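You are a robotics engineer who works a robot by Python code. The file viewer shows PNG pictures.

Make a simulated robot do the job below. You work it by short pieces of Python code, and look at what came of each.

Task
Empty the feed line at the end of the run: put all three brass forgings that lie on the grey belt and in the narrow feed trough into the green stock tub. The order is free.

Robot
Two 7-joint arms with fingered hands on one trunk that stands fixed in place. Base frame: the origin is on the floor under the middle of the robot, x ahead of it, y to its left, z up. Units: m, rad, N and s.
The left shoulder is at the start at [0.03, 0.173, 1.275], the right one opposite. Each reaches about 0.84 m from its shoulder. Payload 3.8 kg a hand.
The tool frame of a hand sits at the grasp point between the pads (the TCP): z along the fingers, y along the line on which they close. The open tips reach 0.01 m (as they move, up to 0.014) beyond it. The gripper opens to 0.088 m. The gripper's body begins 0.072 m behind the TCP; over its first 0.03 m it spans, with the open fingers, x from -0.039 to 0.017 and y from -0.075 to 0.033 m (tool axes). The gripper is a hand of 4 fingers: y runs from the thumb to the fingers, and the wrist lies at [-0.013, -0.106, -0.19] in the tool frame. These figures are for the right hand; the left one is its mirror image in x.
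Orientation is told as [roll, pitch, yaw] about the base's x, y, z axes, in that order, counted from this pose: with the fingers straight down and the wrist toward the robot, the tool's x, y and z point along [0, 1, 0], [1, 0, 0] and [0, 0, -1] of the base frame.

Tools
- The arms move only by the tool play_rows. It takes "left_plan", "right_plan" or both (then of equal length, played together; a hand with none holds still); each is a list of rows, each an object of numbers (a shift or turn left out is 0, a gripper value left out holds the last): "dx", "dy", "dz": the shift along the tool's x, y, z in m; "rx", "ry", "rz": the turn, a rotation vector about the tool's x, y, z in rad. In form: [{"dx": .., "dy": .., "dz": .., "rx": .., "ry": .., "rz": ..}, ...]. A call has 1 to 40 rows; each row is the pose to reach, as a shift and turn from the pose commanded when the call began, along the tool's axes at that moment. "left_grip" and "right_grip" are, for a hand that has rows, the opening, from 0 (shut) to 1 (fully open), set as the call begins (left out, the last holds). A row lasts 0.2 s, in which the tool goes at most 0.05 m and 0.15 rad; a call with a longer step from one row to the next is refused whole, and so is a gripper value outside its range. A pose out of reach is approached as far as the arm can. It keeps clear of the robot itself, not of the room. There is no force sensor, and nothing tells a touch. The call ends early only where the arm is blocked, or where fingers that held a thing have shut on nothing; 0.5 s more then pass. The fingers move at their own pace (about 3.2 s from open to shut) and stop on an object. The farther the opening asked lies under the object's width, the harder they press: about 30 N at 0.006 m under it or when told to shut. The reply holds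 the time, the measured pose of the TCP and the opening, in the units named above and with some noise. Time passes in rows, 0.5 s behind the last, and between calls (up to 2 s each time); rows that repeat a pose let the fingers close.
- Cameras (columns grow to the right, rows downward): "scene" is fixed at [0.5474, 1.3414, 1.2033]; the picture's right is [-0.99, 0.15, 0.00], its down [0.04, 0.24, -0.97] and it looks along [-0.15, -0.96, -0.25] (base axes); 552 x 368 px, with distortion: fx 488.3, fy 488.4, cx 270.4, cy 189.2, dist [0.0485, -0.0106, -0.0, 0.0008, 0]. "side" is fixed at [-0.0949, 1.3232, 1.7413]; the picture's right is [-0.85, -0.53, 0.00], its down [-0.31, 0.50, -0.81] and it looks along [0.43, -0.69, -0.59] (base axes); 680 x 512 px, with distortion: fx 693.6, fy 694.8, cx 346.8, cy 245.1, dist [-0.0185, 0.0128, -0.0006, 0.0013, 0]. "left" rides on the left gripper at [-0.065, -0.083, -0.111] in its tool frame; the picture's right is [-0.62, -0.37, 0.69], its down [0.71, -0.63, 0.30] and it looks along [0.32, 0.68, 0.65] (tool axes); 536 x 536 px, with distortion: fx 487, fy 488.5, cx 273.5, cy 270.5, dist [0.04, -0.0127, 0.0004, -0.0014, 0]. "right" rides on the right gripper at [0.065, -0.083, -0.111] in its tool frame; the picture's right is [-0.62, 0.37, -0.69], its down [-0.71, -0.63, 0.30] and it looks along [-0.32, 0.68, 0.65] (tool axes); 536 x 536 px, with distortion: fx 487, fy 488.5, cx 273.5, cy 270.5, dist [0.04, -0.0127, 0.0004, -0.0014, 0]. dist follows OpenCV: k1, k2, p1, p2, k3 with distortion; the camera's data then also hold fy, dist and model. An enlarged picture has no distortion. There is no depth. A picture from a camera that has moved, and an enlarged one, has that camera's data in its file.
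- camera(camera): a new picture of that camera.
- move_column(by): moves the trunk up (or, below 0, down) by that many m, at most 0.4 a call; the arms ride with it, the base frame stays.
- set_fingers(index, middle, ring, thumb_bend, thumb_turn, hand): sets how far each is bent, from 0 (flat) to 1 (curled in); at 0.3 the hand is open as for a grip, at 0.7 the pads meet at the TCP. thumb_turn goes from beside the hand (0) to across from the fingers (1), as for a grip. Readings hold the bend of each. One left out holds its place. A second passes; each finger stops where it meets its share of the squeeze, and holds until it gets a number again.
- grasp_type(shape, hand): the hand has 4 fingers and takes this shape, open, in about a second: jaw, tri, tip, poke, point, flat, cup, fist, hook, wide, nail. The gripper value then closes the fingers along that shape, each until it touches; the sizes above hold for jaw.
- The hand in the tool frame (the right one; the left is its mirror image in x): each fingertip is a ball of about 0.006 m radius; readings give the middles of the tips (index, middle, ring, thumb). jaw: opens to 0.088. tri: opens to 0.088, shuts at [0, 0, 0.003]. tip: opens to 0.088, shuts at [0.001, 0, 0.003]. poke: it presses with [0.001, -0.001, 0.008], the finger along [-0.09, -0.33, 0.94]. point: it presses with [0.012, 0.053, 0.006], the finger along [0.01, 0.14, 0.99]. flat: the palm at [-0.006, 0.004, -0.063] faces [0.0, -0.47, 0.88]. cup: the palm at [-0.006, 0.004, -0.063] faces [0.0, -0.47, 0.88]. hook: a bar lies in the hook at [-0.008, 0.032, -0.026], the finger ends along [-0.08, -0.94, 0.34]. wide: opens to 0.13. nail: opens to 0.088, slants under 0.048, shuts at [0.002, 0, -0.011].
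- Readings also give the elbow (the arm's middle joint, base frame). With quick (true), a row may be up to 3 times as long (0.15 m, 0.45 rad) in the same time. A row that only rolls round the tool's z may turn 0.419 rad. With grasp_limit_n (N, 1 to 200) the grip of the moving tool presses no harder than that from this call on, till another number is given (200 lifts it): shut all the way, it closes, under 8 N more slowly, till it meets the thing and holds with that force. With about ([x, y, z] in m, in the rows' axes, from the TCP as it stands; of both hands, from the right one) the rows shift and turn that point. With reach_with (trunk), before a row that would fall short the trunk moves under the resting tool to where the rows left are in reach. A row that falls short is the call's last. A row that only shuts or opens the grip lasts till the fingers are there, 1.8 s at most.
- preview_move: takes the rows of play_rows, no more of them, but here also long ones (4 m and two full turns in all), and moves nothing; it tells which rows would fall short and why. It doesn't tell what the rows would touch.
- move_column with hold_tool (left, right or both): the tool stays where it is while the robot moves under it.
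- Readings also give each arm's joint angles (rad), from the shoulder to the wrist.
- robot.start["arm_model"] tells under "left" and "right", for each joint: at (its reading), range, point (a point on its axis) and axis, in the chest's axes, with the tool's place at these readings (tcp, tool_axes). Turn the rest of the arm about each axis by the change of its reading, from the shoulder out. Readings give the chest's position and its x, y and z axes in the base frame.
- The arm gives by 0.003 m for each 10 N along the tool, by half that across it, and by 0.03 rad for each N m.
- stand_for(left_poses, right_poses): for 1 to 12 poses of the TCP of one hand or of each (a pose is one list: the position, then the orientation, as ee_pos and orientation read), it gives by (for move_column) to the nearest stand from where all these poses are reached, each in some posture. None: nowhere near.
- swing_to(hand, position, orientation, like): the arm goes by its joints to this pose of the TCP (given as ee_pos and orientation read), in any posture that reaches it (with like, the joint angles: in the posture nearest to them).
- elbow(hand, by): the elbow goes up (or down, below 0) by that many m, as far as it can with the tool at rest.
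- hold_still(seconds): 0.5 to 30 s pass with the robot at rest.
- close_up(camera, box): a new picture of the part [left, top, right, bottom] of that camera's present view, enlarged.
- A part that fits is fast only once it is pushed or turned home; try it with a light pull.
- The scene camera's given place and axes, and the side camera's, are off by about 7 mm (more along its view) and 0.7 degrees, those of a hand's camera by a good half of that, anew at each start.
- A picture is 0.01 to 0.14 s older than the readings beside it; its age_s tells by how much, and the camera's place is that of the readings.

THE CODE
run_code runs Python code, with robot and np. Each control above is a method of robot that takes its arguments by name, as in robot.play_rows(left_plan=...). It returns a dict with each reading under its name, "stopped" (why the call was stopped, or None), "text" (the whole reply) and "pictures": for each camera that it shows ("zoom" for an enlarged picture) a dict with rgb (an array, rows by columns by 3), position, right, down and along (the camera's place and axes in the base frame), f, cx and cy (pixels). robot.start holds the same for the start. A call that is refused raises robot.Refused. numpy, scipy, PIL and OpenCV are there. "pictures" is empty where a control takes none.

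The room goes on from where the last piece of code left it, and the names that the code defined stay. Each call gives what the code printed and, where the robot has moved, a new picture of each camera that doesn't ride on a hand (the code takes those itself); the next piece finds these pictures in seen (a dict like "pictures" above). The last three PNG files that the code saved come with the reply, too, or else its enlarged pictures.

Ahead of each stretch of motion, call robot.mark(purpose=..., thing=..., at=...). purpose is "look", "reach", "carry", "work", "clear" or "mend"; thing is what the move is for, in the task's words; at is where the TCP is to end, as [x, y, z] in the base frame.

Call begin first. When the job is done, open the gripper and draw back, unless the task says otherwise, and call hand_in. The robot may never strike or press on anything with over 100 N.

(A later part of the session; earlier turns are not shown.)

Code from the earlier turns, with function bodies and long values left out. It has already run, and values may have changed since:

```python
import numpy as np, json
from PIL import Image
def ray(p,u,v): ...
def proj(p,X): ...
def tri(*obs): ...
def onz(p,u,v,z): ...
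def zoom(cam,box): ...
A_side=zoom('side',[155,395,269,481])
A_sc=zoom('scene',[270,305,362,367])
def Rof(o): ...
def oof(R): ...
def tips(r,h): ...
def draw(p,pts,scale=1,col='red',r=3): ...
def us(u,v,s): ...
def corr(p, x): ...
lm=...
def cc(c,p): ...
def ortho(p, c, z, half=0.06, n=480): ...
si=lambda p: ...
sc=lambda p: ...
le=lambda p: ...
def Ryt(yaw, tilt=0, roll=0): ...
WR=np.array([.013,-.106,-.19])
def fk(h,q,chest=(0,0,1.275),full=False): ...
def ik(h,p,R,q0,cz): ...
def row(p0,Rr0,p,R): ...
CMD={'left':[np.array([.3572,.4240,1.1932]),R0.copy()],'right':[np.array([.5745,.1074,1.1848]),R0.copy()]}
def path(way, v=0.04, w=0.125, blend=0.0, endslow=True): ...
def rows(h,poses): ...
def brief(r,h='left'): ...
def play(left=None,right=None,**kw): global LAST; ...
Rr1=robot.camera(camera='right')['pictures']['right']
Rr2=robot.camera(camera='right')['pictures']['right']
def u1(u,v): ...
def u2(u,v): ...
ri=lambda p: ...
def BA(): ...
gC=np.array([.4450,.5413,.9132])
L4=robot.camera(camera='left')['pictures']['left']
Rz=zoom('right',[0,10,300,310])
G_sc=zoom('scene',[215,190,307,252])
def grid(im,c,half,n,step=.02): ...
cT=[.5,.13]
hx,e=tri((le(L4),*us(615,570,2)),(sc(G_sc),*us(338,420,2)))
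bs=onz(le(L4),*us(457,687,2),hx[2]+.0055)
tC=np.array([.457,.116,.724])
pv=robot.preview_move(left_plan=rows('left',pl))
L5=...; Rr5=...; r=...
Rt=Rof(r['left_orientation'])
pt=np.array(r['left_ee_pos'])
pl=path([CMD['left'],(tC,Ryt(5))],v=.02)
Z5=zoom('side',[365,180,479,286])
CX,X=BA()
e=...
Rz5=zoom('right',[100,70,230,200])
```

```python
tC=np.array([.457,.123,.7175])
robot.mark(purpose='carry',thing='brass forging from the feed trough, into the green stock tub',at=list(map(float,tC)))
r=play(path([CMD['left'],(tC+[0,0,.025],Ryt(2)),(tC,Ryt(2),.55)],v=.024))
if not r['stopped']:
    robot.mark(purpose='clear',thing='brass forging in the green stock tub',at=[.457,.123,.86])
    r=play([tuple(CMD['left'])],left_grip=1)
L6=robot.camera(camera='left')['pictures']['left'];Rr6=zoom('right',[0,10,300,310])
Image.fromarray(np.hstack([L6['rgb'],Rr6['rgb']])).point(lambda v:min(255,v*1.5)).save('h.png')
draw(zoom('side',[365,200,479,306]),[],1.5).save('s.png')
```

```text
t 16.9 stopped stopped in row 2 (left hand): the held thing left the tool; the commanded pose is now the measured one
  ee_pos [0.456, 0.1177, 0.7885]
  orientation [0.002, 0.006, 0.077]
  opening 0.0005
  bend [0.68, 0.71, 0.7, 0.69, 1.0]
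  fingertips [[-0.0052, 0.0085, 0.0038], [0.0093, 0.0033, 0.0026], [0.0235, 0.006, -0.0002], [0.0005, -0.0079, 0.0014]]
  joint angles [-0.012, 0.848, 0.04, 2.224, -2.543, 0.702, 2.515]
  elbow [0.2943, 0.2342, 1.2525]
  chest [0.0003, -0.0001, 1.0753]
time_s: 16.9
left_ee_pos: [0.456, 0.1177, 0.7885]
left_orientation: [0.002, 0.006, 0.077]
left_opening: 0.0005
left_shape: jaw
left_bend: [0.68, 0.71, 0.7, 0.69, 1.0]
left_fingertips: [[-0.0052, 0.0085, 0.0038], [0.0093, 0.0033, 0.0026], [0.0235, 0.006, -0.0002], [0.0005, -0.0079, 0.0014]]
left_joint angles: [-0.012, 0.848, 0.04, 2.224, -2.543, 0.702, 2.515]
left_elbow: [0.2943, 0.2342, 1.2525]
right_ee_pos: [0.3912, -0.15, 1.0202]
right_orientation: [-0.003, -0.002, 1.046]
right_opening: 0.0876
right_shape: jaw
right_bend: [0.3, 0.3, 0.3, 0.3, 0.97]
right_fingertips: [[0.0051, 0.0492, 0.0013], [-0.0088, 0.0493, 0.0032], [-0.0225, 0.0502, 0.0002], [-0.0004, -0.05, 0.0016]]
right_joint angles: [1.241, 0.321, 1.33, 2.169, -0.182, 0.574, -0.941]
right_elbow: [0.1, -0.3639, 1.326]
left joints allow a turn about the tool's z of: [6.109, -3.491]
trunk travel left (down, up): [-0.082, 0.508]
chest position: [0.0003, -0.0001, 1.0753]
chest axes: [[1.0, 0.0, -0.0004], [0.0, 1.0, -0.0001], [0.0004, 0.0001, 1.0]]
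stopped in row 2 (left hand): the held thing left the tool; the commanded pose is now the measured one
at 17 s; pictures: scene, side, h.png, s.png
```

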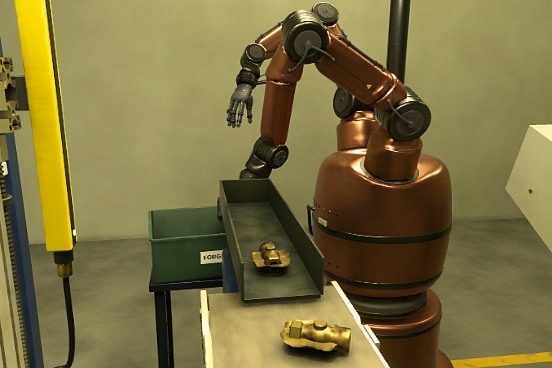

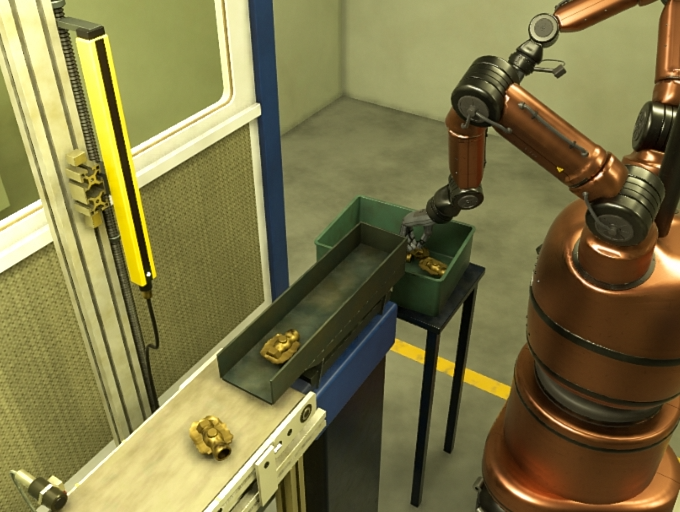

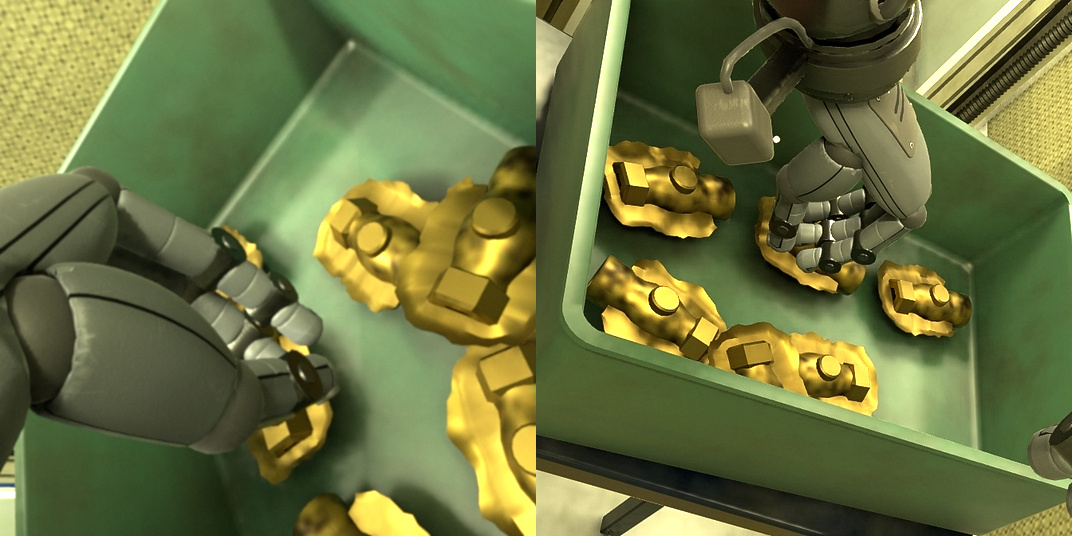

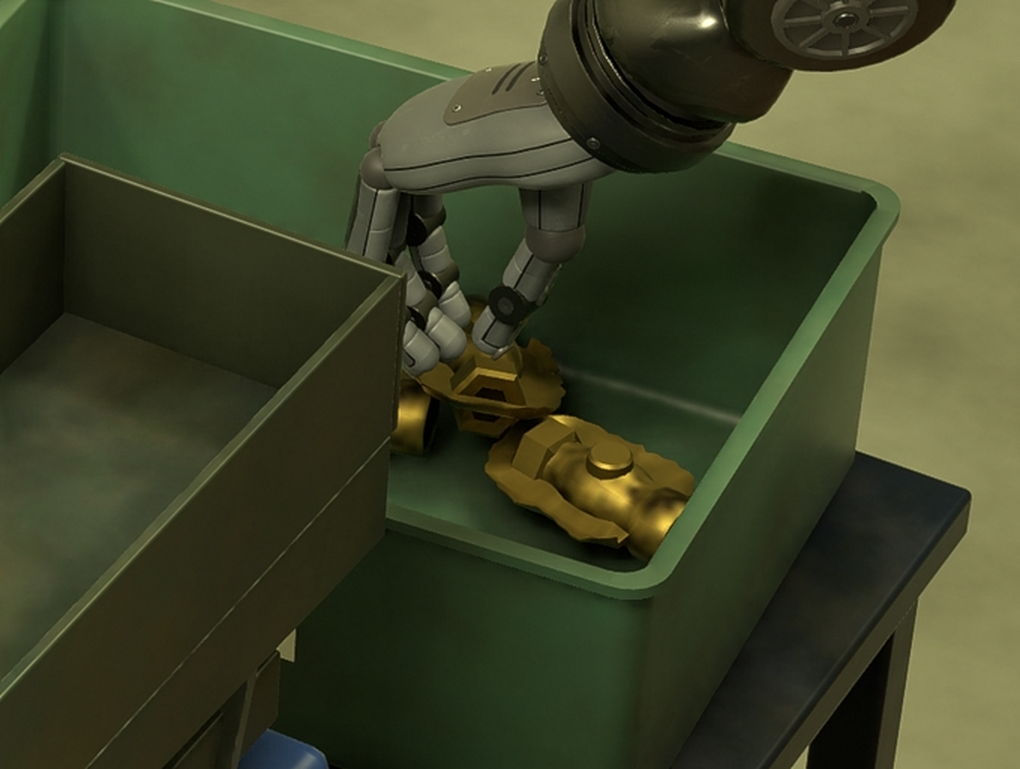

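```python
CMD['left']=[np.array(r['left_ee_pos']),Rof(r['left_orientation'])]
L6=robot.camera(camera='left')['pictures']['left'];Rr6=zoom('right',[0,10,300,310])
def tubmap(p,z=.7155,n=700): return grid(np.clip(ortho(p,cT,z,.16,n)*1.5,0,255).astype(np.uint8),cT,.16,n,.04)
Image.fromarray(np.hstack([tubmap(ri(Rz)),tubmap(ri(Rr6))])).save('tub.png')
Image.fromarray(np.hstack([tubmap(le(L5)),tubmap(le(L6))])).save('tub2.png')
print(robot.preview_move(left_plan=[{}])['text'])
```

```text
every row is in reach
left fingertips at the last pose, as now bent (base frame): [[0.464, 0.113, 0.785], [0.459, 0.127, 0.786], [0.461, 0.141, 0.789], [0.449, 0.117, 0.787]]
at 17 s; pictures: scene, side, tub.png, tub2.png
```

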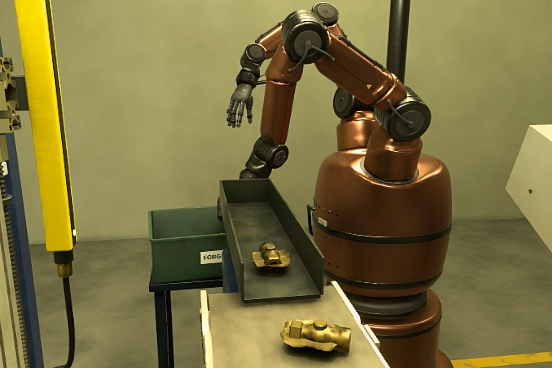

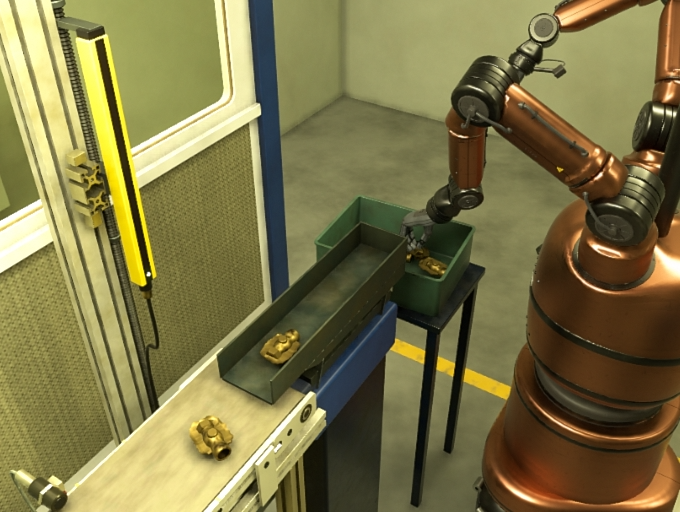

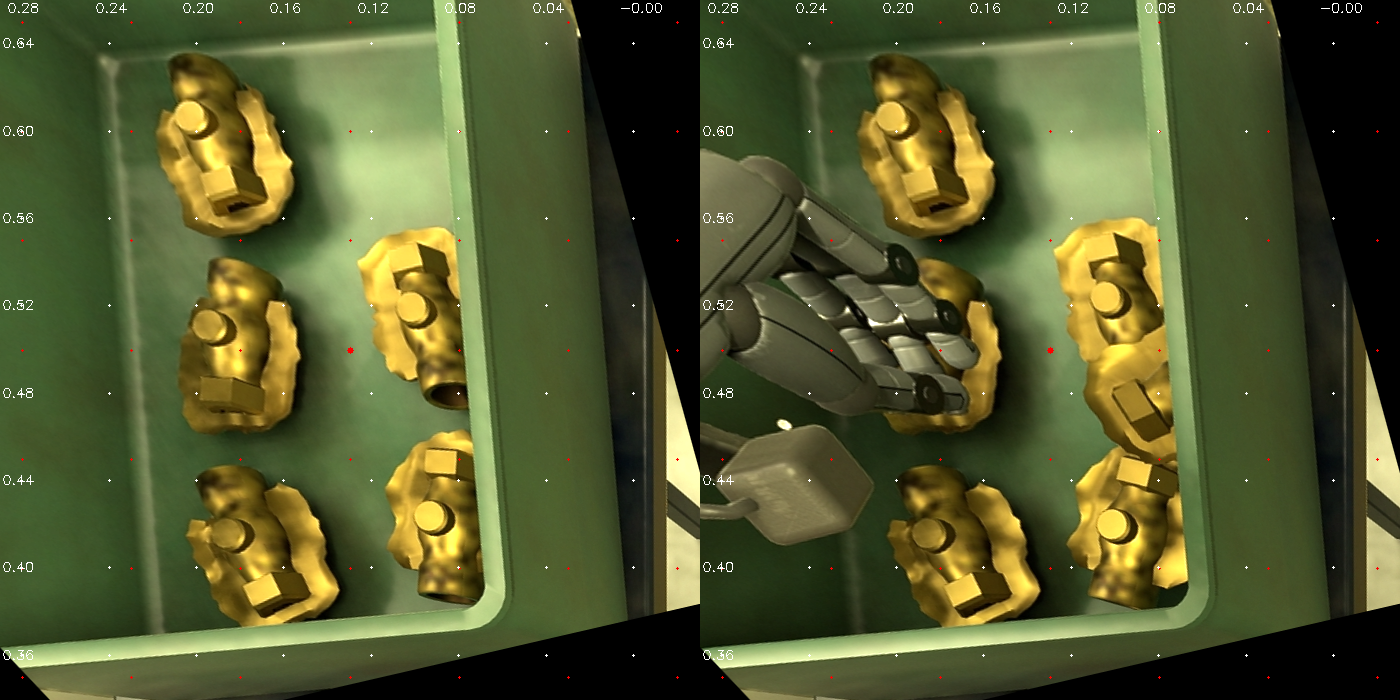

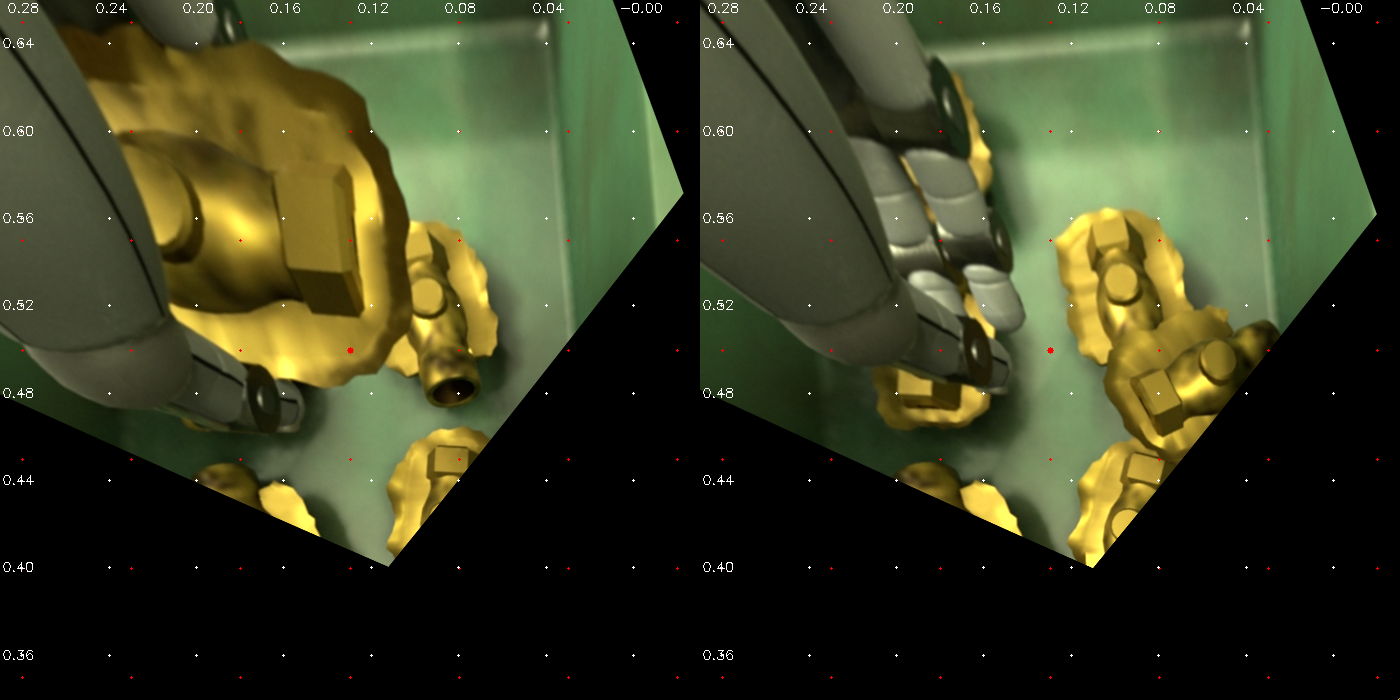

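```python
gB=np.array([.4400,.6645,.9135])
robot.mark(purpose='reach',thing='brass forging lying along the feed trough',at=list(map(float,gB)))
pl=path([CMD['left'],(np.array([.456,.125,.89]),Ryt(8)),(np.array([.452,.22,1.005]),Ryt(25)),(np.array([.4400,.6645,1.005]),Ryt(90)),(gB+[0,0,.045],Ryt(90),.6)],v=.045,blend=.9)
pv=robot.preview_move(left_plan=rows('left',pl));print(len(pl),pv['text'])
if 'every row is in reach' in pv['text']:
    r=robot.grasp_type(shape='tri',hand='left');brief(r)
    r=play(pl)
    L7=robot.camera(camera='left')['pictures']['left']
    T=tips(r,'left');print(T)
    draw(le(L7),[X['A'],X['B']]+list(T)+list(T-[0,0,.045]),2,r=6).save('l.png')
    Z7=zoom('side',[225,290,339,376]);draw(si(Z7),[X['B']]+list(T)+list(T-[0,0,.045]),1.5).save('s.png')
    Z7b=zoom('scene',[225,215,317,277]);draw(sc(Z7b),[X['B']]+list(T)+list(T-[0,0,.045]),1.5).save('s2.png')
```

```text
21 every row is in reach
left fingertips at the last pose, as now bent (base frame): [[0.445, 0.671, 0.956], [0.431, 0.667, 0.956], [0.417, 0.67, 0.959], [0.44, 0.656, 0.957]]
t 17.9 stopped None
  ee_pos [0.4561, 0.1177, 0.7888]
  orientation [0.002, 0.006, 0.077]
  opening 0.0832
  bend [0.31, 0.32, 0.94, 0.32, 0.97]
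  fingertips [[-0.0067, 0.048, 0.0029], [0.0068, 0.0478, 0.0039], [0.0211, -0.0058, -0.0452], [0.0003, -0.0466, 0.0021]]
  joint angles [-0.012, 0.848, 0.04, 2.224, -2.541, 0.702, 2.513]
  elbow [0.2943, 0.2342, 1.2525]
  chest [0.0002, -0.0003, 1.0753]
t 22.4 stopped None
  ee_pos [0.44, 0.6638, 0.9593]
  orientation [-0.004, -0.003, 1.572]
  opening 0.0872
  bend [0.33, 0.3, 0.95, 0.33, 0.97]
  fingertips [[-0.007, 0.0454, 0.0039], [0.0079, 0.0495, 0.0036], [0.0215, -0.0059, -0.0461], [0.0007, -0.0498, 0.0002]]
  joint angles [0.475, 0.672, -0.408, 1.166, -0.698, 0.738, 1.246]
  elbow [0.2237, 0.3624, 1.2513]
  chest [0.0001, -0.0, 1.0753]
[[0.447  0.7092 0.9556]
 [0.4321 0.7133 0.9558]
 [0.4183 0.6577 1.0053]
 [0.4394 0.614  0.9589]]
at 22 s; pictures: scene, side, l.png, s.png, s2.png
```

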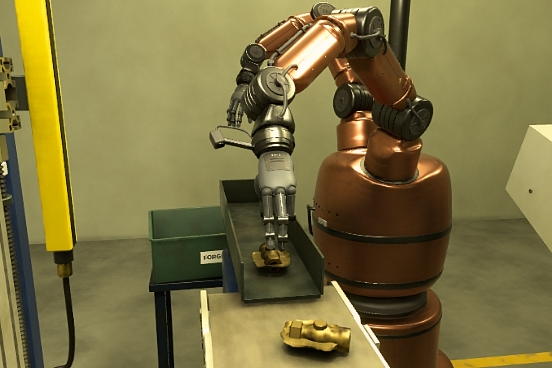

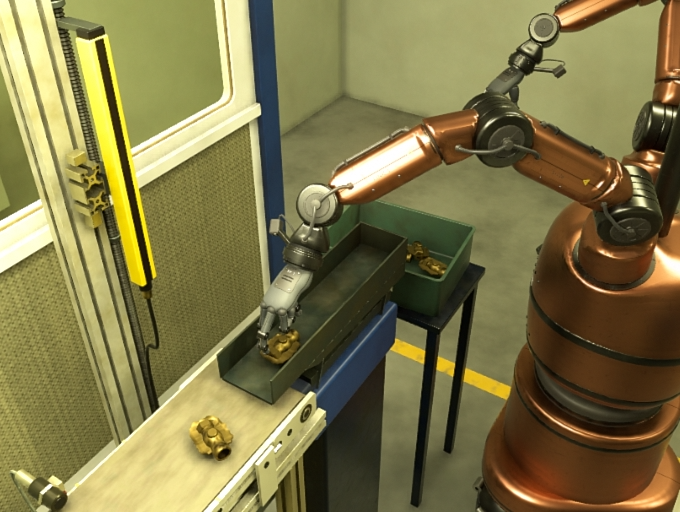

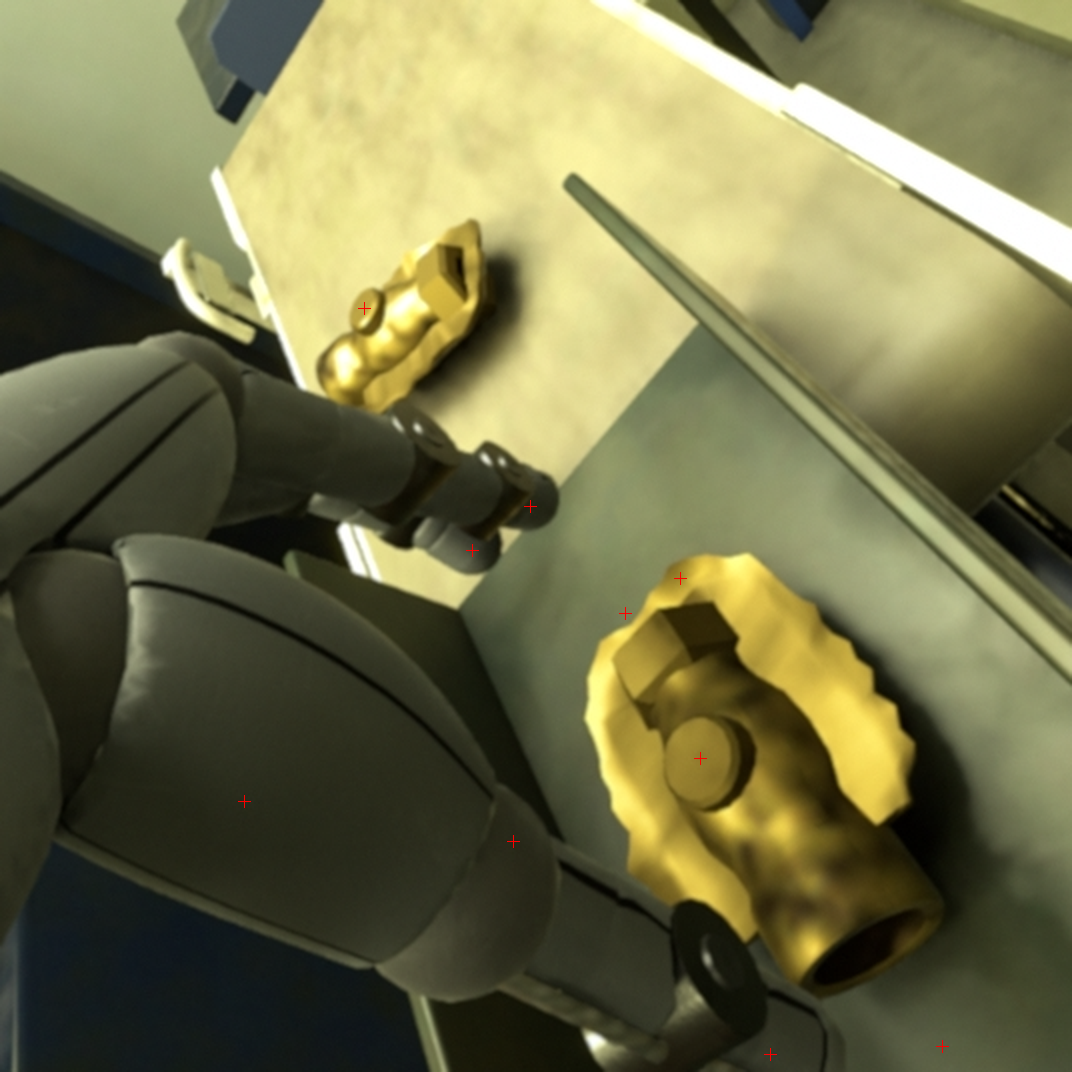

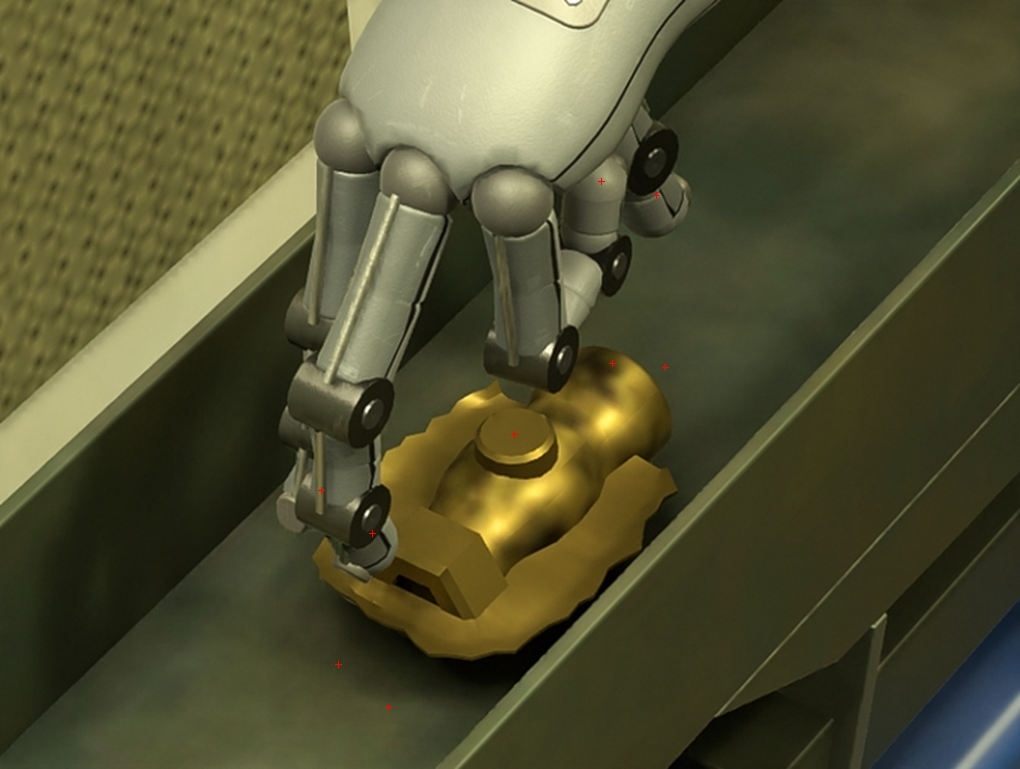

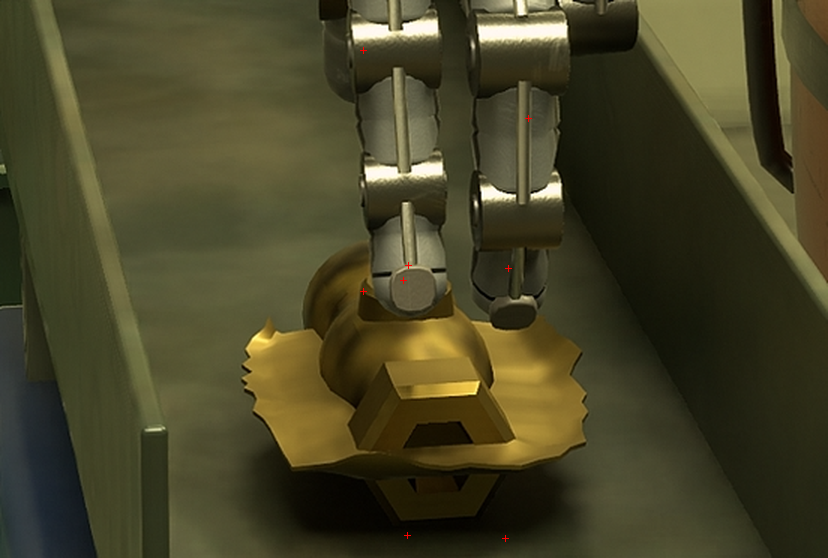

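```python
gB=np.array([.4400,.6652,.9142])
r=play(path([CMD['left'],(gB,Ryt(90))],v=.015))
L8=robot.camera(camera='left')['pictures']['left']
if not r['stopped']:
    r=play([tuple(CMD['left'])],left_grip=.62,grasp_limit_n=18)
L9=robot.camera(camera='left')['pictures']['left']
Image.fromarray(np.hstack([L8['rgb'],L9['rgb']])).point(lambda v:min(255,v*1.4)).save('h.png')
T=tips(r,'left');print(T)
Z9=zoom('side',[225,300,339,386]);draw(si(Z9),[X['B']]+list(T),1.5).save('s.png')
Z9b=zoom('scene',[225,220,317,282]);draw(sc(Z9b),[X['B']]+list(T),1.5).save('s2.png')
```

```text
t 23.9 stopped None
  ee_pos [0.44, 0.6655, 0.9148]
  orientation [-0.004, -0.003, 1.572]
  opening 0.0879
  bend [0.3, 0.3, 0.95, 0.3, 0.97]
  fingertips [[-0.0071, 0.0493, 0.0023], [0.0079, 0.0495, 0.0036], [0.0215, -0.0059, -0.0461], [0.0007, -0.0518, 0.0011]]
  joint angles [0.485, 0.747, -0.436, 1.185, -0.71, 0.653, 1.309]
  elbow [0.2389, 0.3667, 1.2355]
  chest [0.0002, -0.0002, 1.0753]
t 29.0 stopped None
  ee_pos [0.4415, 0.6645, 0.9151]
  orientation [-0.006, 0.001, 1.572]
  opening 0.0632
  bend [0.39, 0.43, 1.0, 0.42, 0.99]
  fingertips [[-0.007, 0.0401, 0.0036], [0.0082, 0.0365, 0.0035], [0.0206, -0.003, -0.0544], [-0.0005, -0.0368, 0.0022]]
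  joint angles [0.489, 0.745, -0.431, 1.182, -0.705, 0.656, 1.304]
  elbow [0.2365, 0.3687, 1.2344]
  chest [0.0002, -0.0002, 1.0753]
[[0.4485 0.7046 0.9115]
 [0.4333 0.701  0.9115]
 [0.4206 0.6615 0.9694]
 [0.4421 0.6277 0.9129]]
at 31 s; pictures: scene, side, h.png, s.png, s2.png
```

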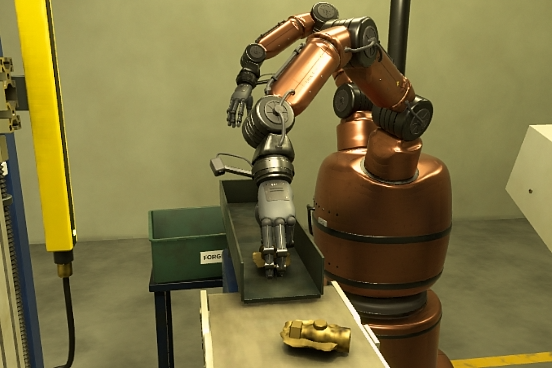

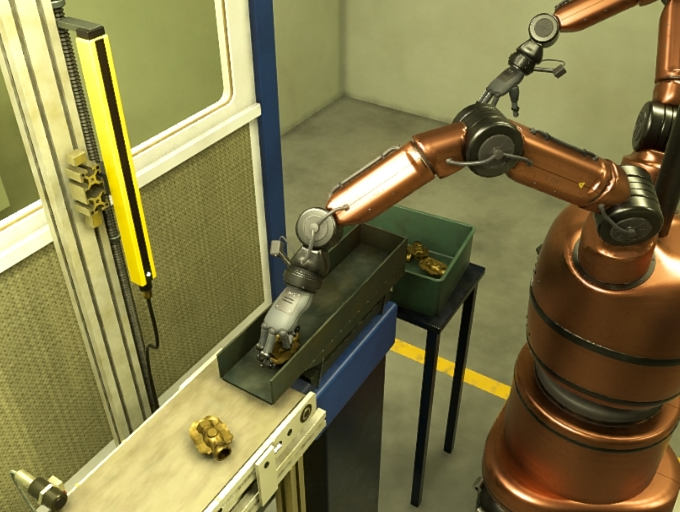

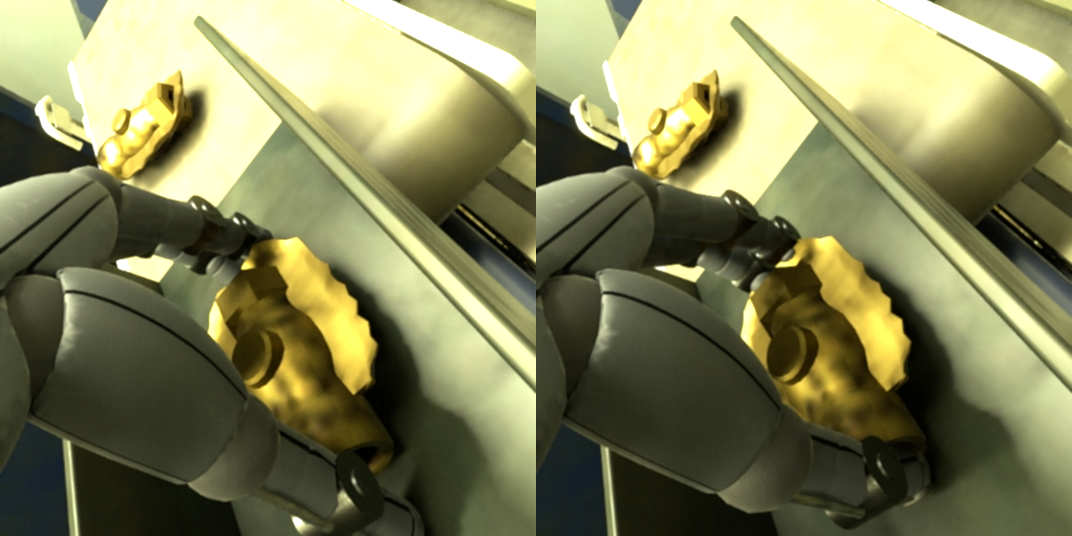

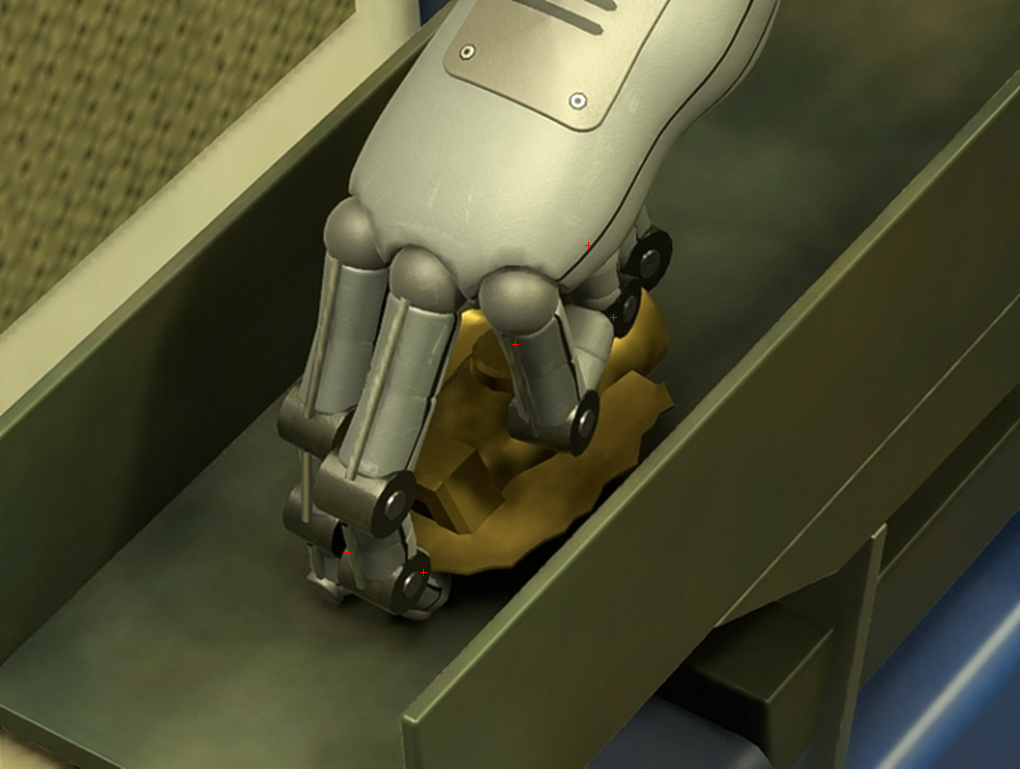

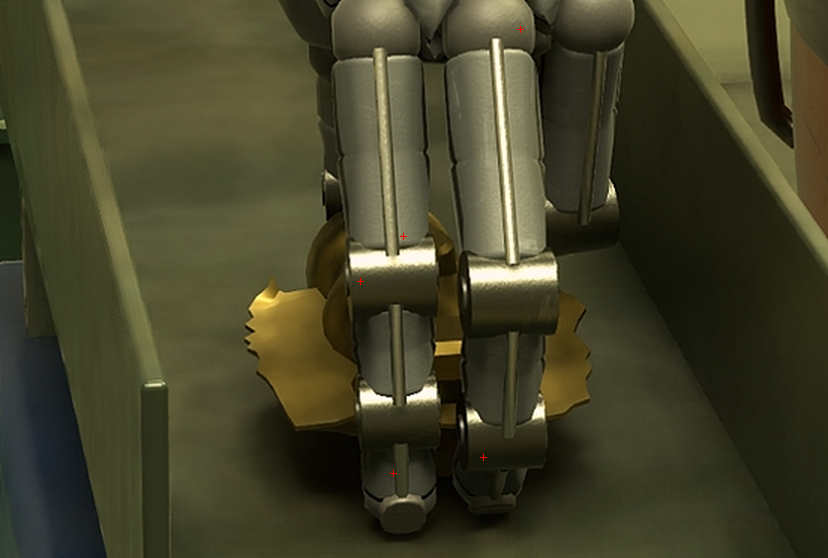

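```python
tB=np.array([.467,.132,.719])
print(robot.preview_move(left_plan=[{}])['text'])
robot.mark(purpose='carry',thing='second brass forging from the feed trough, into the green stock tub',at=list(map(float,tB)))
r=play(path([CMD['left'],(gB+[0,0,.02],Ryt(90),.6),(gB+[0,-.005,.06],Ryt(90))],v=.02))
L10=robot.camera(camera='left')['pictures']['left']
ok=not r['stopped'] and r['left_opening']>.0605
pl=path([CMD['left'],(np.array([.441,.62,1.005]),Ryt(86)),(np.array([.458,.22,1.005]),Ryt(22)),(np.array([.467,.132,.88]),Ryt(3)),(tB+[0,0,.035],Ryt(3),.9),(tB,Ryt(3),.3)],v=.044,blend=.9)
pv=robot.preview_move(left_plan=rows('left',pl));print(len(pl),pv['text'])
if ok and 'every row is in reach' in pv['text']:
    r=play(pl)
L11=robot.camera(camera='left')['pictures']['left']
Image.fromarray(np.hstack([L10['rgb'],L11['rgb']])).point(lambda v:min(255,v*1.4)).save('h.png')
draw(zoom('right',[0,10,300,310]),[],1.6).point(lambda v:min(255,v*1.5)).save('r.png')
```

```text
every row is in reach
left fingertips at the last pose, as now bent (base frame): [[0.447, 0.705, 0.911], [0.433, 0.701, 0.912], [0.419, 0.662, 0.97], [0.441, 0.628, 0.913]]
t 34.4 stopped None
  ee_pos [0.4419, 0.6597, 0.9741]
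  orientation [-0.003, -0.004, 1.572]
  opening 0.0621
  bend [0.39, 0.43, 1.0, 0.43, 0.99]
  fingertips [[-0.007, 0.0401, 0.0036], [0.0064, 0.0362, 0.0034], [0.0206, -0.003, -0.0544], [0.0006, -0.0369, 0.0018]]
  joint angles [0.452, 0.648, -0.419, 1.168, -0.684, 0.763, 1.229]
  elbow [0.2215, 0.3572, 1.2654]
  chest [0.0003, 0.0001, 1.0753]
24 every row is in reach
left fingertips at the last pose, as now bent (base frame): [[0.509, 0.127, 0.716], [0.504, 0.142, 0.716], [0.464, 0.153, 0.775], [0.431, 0.131, 0.718]]
t 40.3 stopped None
  ee_pos [0.4678, 0.1325, 0.7192]
  orientation [0.003, -0.005, 0.055]
  opening 0.0615
  bend [0.39, 0.43, 1.0, 0.44, 0.99]
  fingertips [[-0.007, 0.0401, 0.0036], [0.0076, 0.035, 0.0046], [0.0206, -0.003, -0.0544], [0.0004, -0.0368, 0.0021]]
  joint angles [0.169, 1.058, 0.103, 2.093, -2.705, 0.785, 2.489]
  elbow [0.3245, 0.2579, 1.1831]
  chest [0.0003, -0.0002, 1.0761]
at 41 s; pictures: scene, side, h.png, r.png
```

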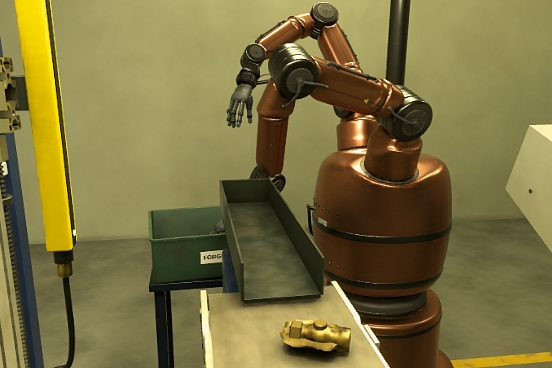

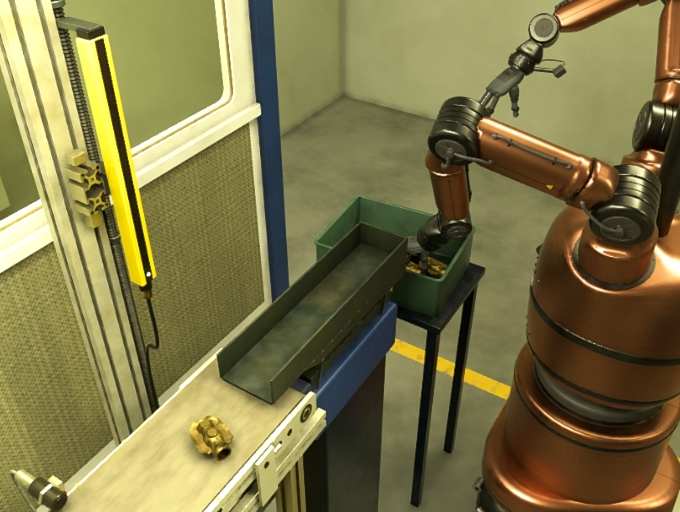

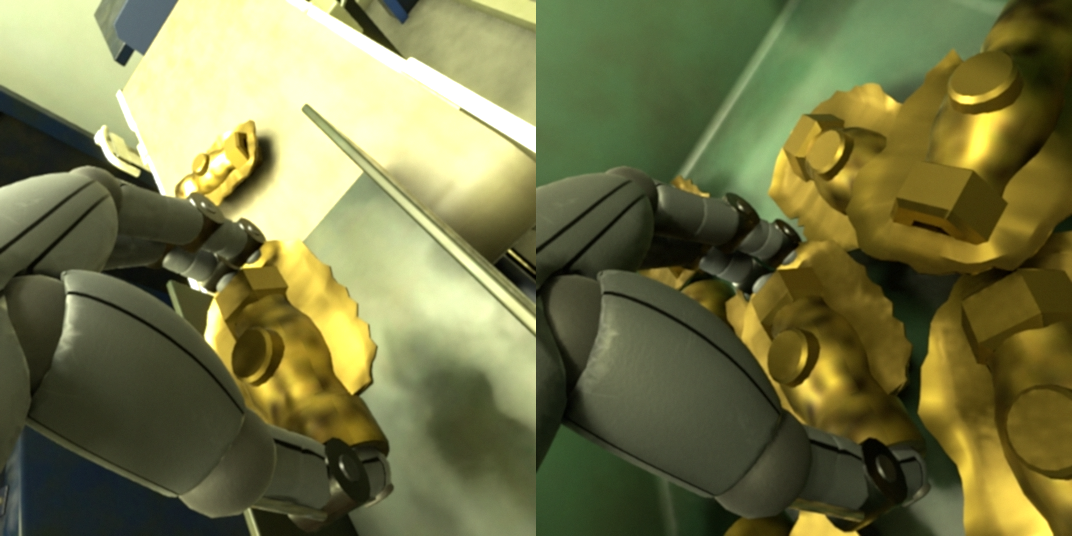

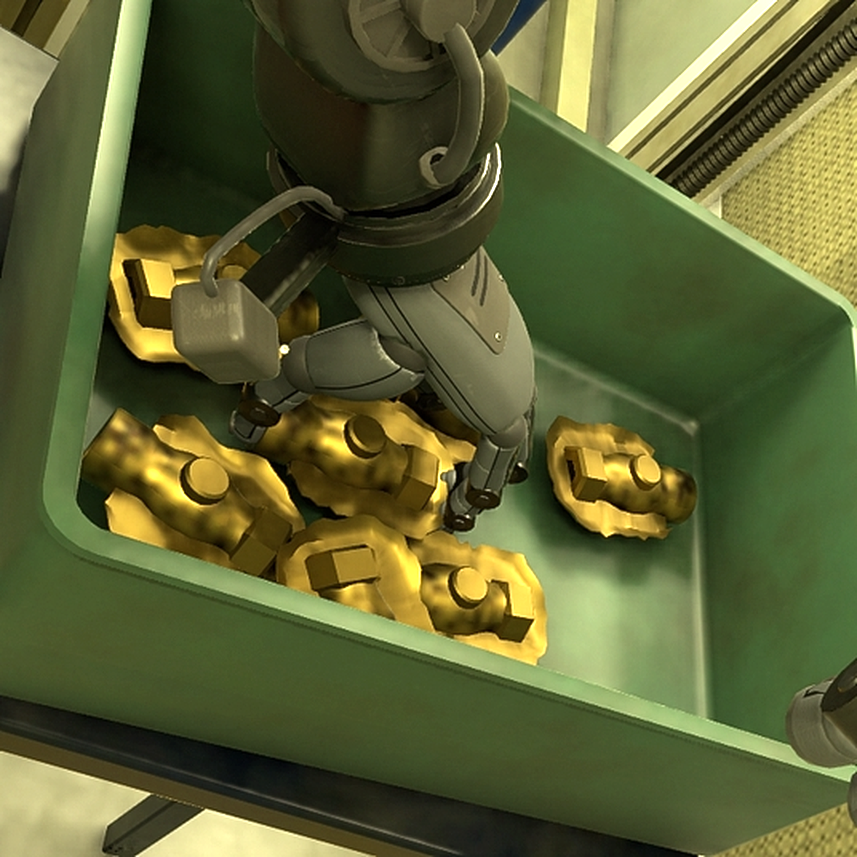

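```python
lm['A']+=[('left',L7,us(364,310,2))];lm['B']+=[('left',L7,us(701,761,2))];lm['t_near_far']+=[('left',L7,us(571,180,2))]
lm['Ahex']=[('side',A_side,(297,165)),('scene',A_sc,(162,116)),('left',L7,us(427,269,2))]
lm['Amouth']=[('side',A_side,(412,349)),('scene',A_sc,(478,211))]
CX,X=BA()
d=X['Ahex']-X['Amouth'];yawA=np.degrees(np.arctan2(d[1],d[0]))+90;print(yawA)
uA=np.array([np.sin(np.radians(yawA)),-np.cos(np.radians(yawA)),0]);vA=np.array([np.cos(np.radians(yawA)),np.sin(np.radians(yawA)),0])
belt=X['A'][2]-.0315
for tilt in (16,18,20,22,24):
  for v in (0,-.006):
    p=np.r_[X['A'][:2],belt+.02]+.003*uA+v*vA;R=Ryt(yawA,tilt)
    w=p+R@WR
    t=robot.preview_move(left_plan=rows('left',[(np.array([.467,.132,.88]),Ryt(3)),(np.array([.458,.22,1.005]),Ryt(15)),(np.array([.40,.78,1.0]),R),(p+[0,0,.04],R),(p,R)]))['text']
    print(tilt,v,round(np.linalg.norm(w-[.0299,.1733,1.0756]),4),t.split('\n')[0][:170])
Image.fromarray(np.hstack([ortho(le(L7),X['A'],belt+.0145),ortho(si(A_side),X['A'],belt+.0145),ortho(sc(A_sc),X['A'],belt+.0145)])).save('o.png')
draw(zoom('right',[70,110,210,250]),[],1.6).point(lambda v:min(255,v*1.8)).save('r.png')
```

```text
cost 32.901682180671436 105
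{'scene': array([-0.0026,  0.0018,  0.0047, -0.0044,  0.0067, -0.0015]), 'side': array([ 0.0041, -0.0064, -0.0126, -0.0006, -0.0006, -0.0035]), 'left': array([-0.0009,  0.0038,  0.0064,  0.0063,  0.0042,  0.003 ]), 'right': array([-0.0009, -0.0024, -0.0006,  0.0055,  0.0024,  0.0022])}
A [0.417  0.8689 0.9241] [0.0007 0.0007 0.0009]
B [0.4398 0.6612 0.9343] [0.0004 0.0004 0.0007]
C [0.4394 0.5404 0.9342] [0.0004 0.0004 0.0007]
t_near_far [0.4922 0.7637 0.9553] [0.0006 0.0008 0.0008]
t_near_robot [0.3865 0.7621 0.9554] [0.0007 0.0009 0.0008]
t_end_far [0.4918 0.3203 0.9562] [0.0009 0.002  0.0011]
t_end_robot [0.3861 0.3195 0.9562] [0.0009 0.002  0.0011]
floor_far [0.4896 0.7639 0.9029] [0.001  0.0015 0.0015]
floor_robot [0.3887 0.7628 0.9028] [0.0008 0.0009 0.0011]
tub_fn [0.6492 0.2617 0.8098] [0.0019 0.0024 0.002 ]
tub_ff [0.6682 0.0334 0.8086] [0.0022 0.0027 0.0024]
S1 [0.4105 0.168  0.7357] [0.0018 0.004  0.0055]
S2 [0.5017 0.1759 0.7373] [0.0025 0.004  0.0054]
S3 [0.5951 0.187  0.7337] [0.0033 0.004  0.0053]
S4 [0.4195 0.0818 0.7329] [0.001  0.0009 0.0014]
S5 [0.5114 0.0904 0.7325] [0.0018 0.0013 0.0029]
tub_rf [0.36   0.0053 0.8079] [0.002  0.0026 0.0031]
S4hex [0.4456 0.0814 0.7276] [0.0009 0.0007 0.0014]
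S5mouth [0.4798 0.0824 0.7168] [0.001  0.0007 0.0015]
Ahex [0.4412 0.8594 0.9193] [0.0008 0.001  0.001 ]
Amouth [0.3871 0.8804 0.9068] [0.001  0.0013 0.0015]
68.80057477921896
16 0 0.642 left hand would fall short: row 4, 5 (row 4: the arm is stretched; short by 0.023 m and 0.0 rad; no clear posture reaches the last pose from here; with reach_with the rob
16 -0.006 0.6361 left hand would fall short: row 4, 5 (row 4: the arm is stretched; short by 0.015 m and 0.0 rad; no clear posture reaches the last pose from here; with reach_with the rob
18 0 0.6369 left hand would fall short: row 4, 5 (row 4: the arm is stretched; short by 0.016 m and 0.0 rad; no clear posture reaches the last pose from here; with reach_with the rob
18 -0.006 0.631 left hand would fall short: row 4, 5 (row 4: the arm is stretched; short by 0.008 m and 0.0 rad; no clear posture reaches the last pose from here; with reach_with the rob
20 0 0.6321 left hand would fall short: row 4, 5 (row 4: joint 7 at its end (1 is at the shoulder); short by 0.013 m and 0.0 rad; no clear posture reaches the last pose from here; wi
20 -0.006 0.6262 every row is in reach
22 0 0.6275 left hand would fall short: row 4, 5 (row 4: joint 7 at its end (1 is at the shoulder); short by 0.009 m and 0.0 rad; no clear posture reaches the last pose from here; wi
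22 -0.006 0.6216 every row is in reach
24 0 0.6232 every row is in reach
24 -0.006 0.6173 every row is in reach
at 46 s; pictures: scene, side, o.png, r.png
```

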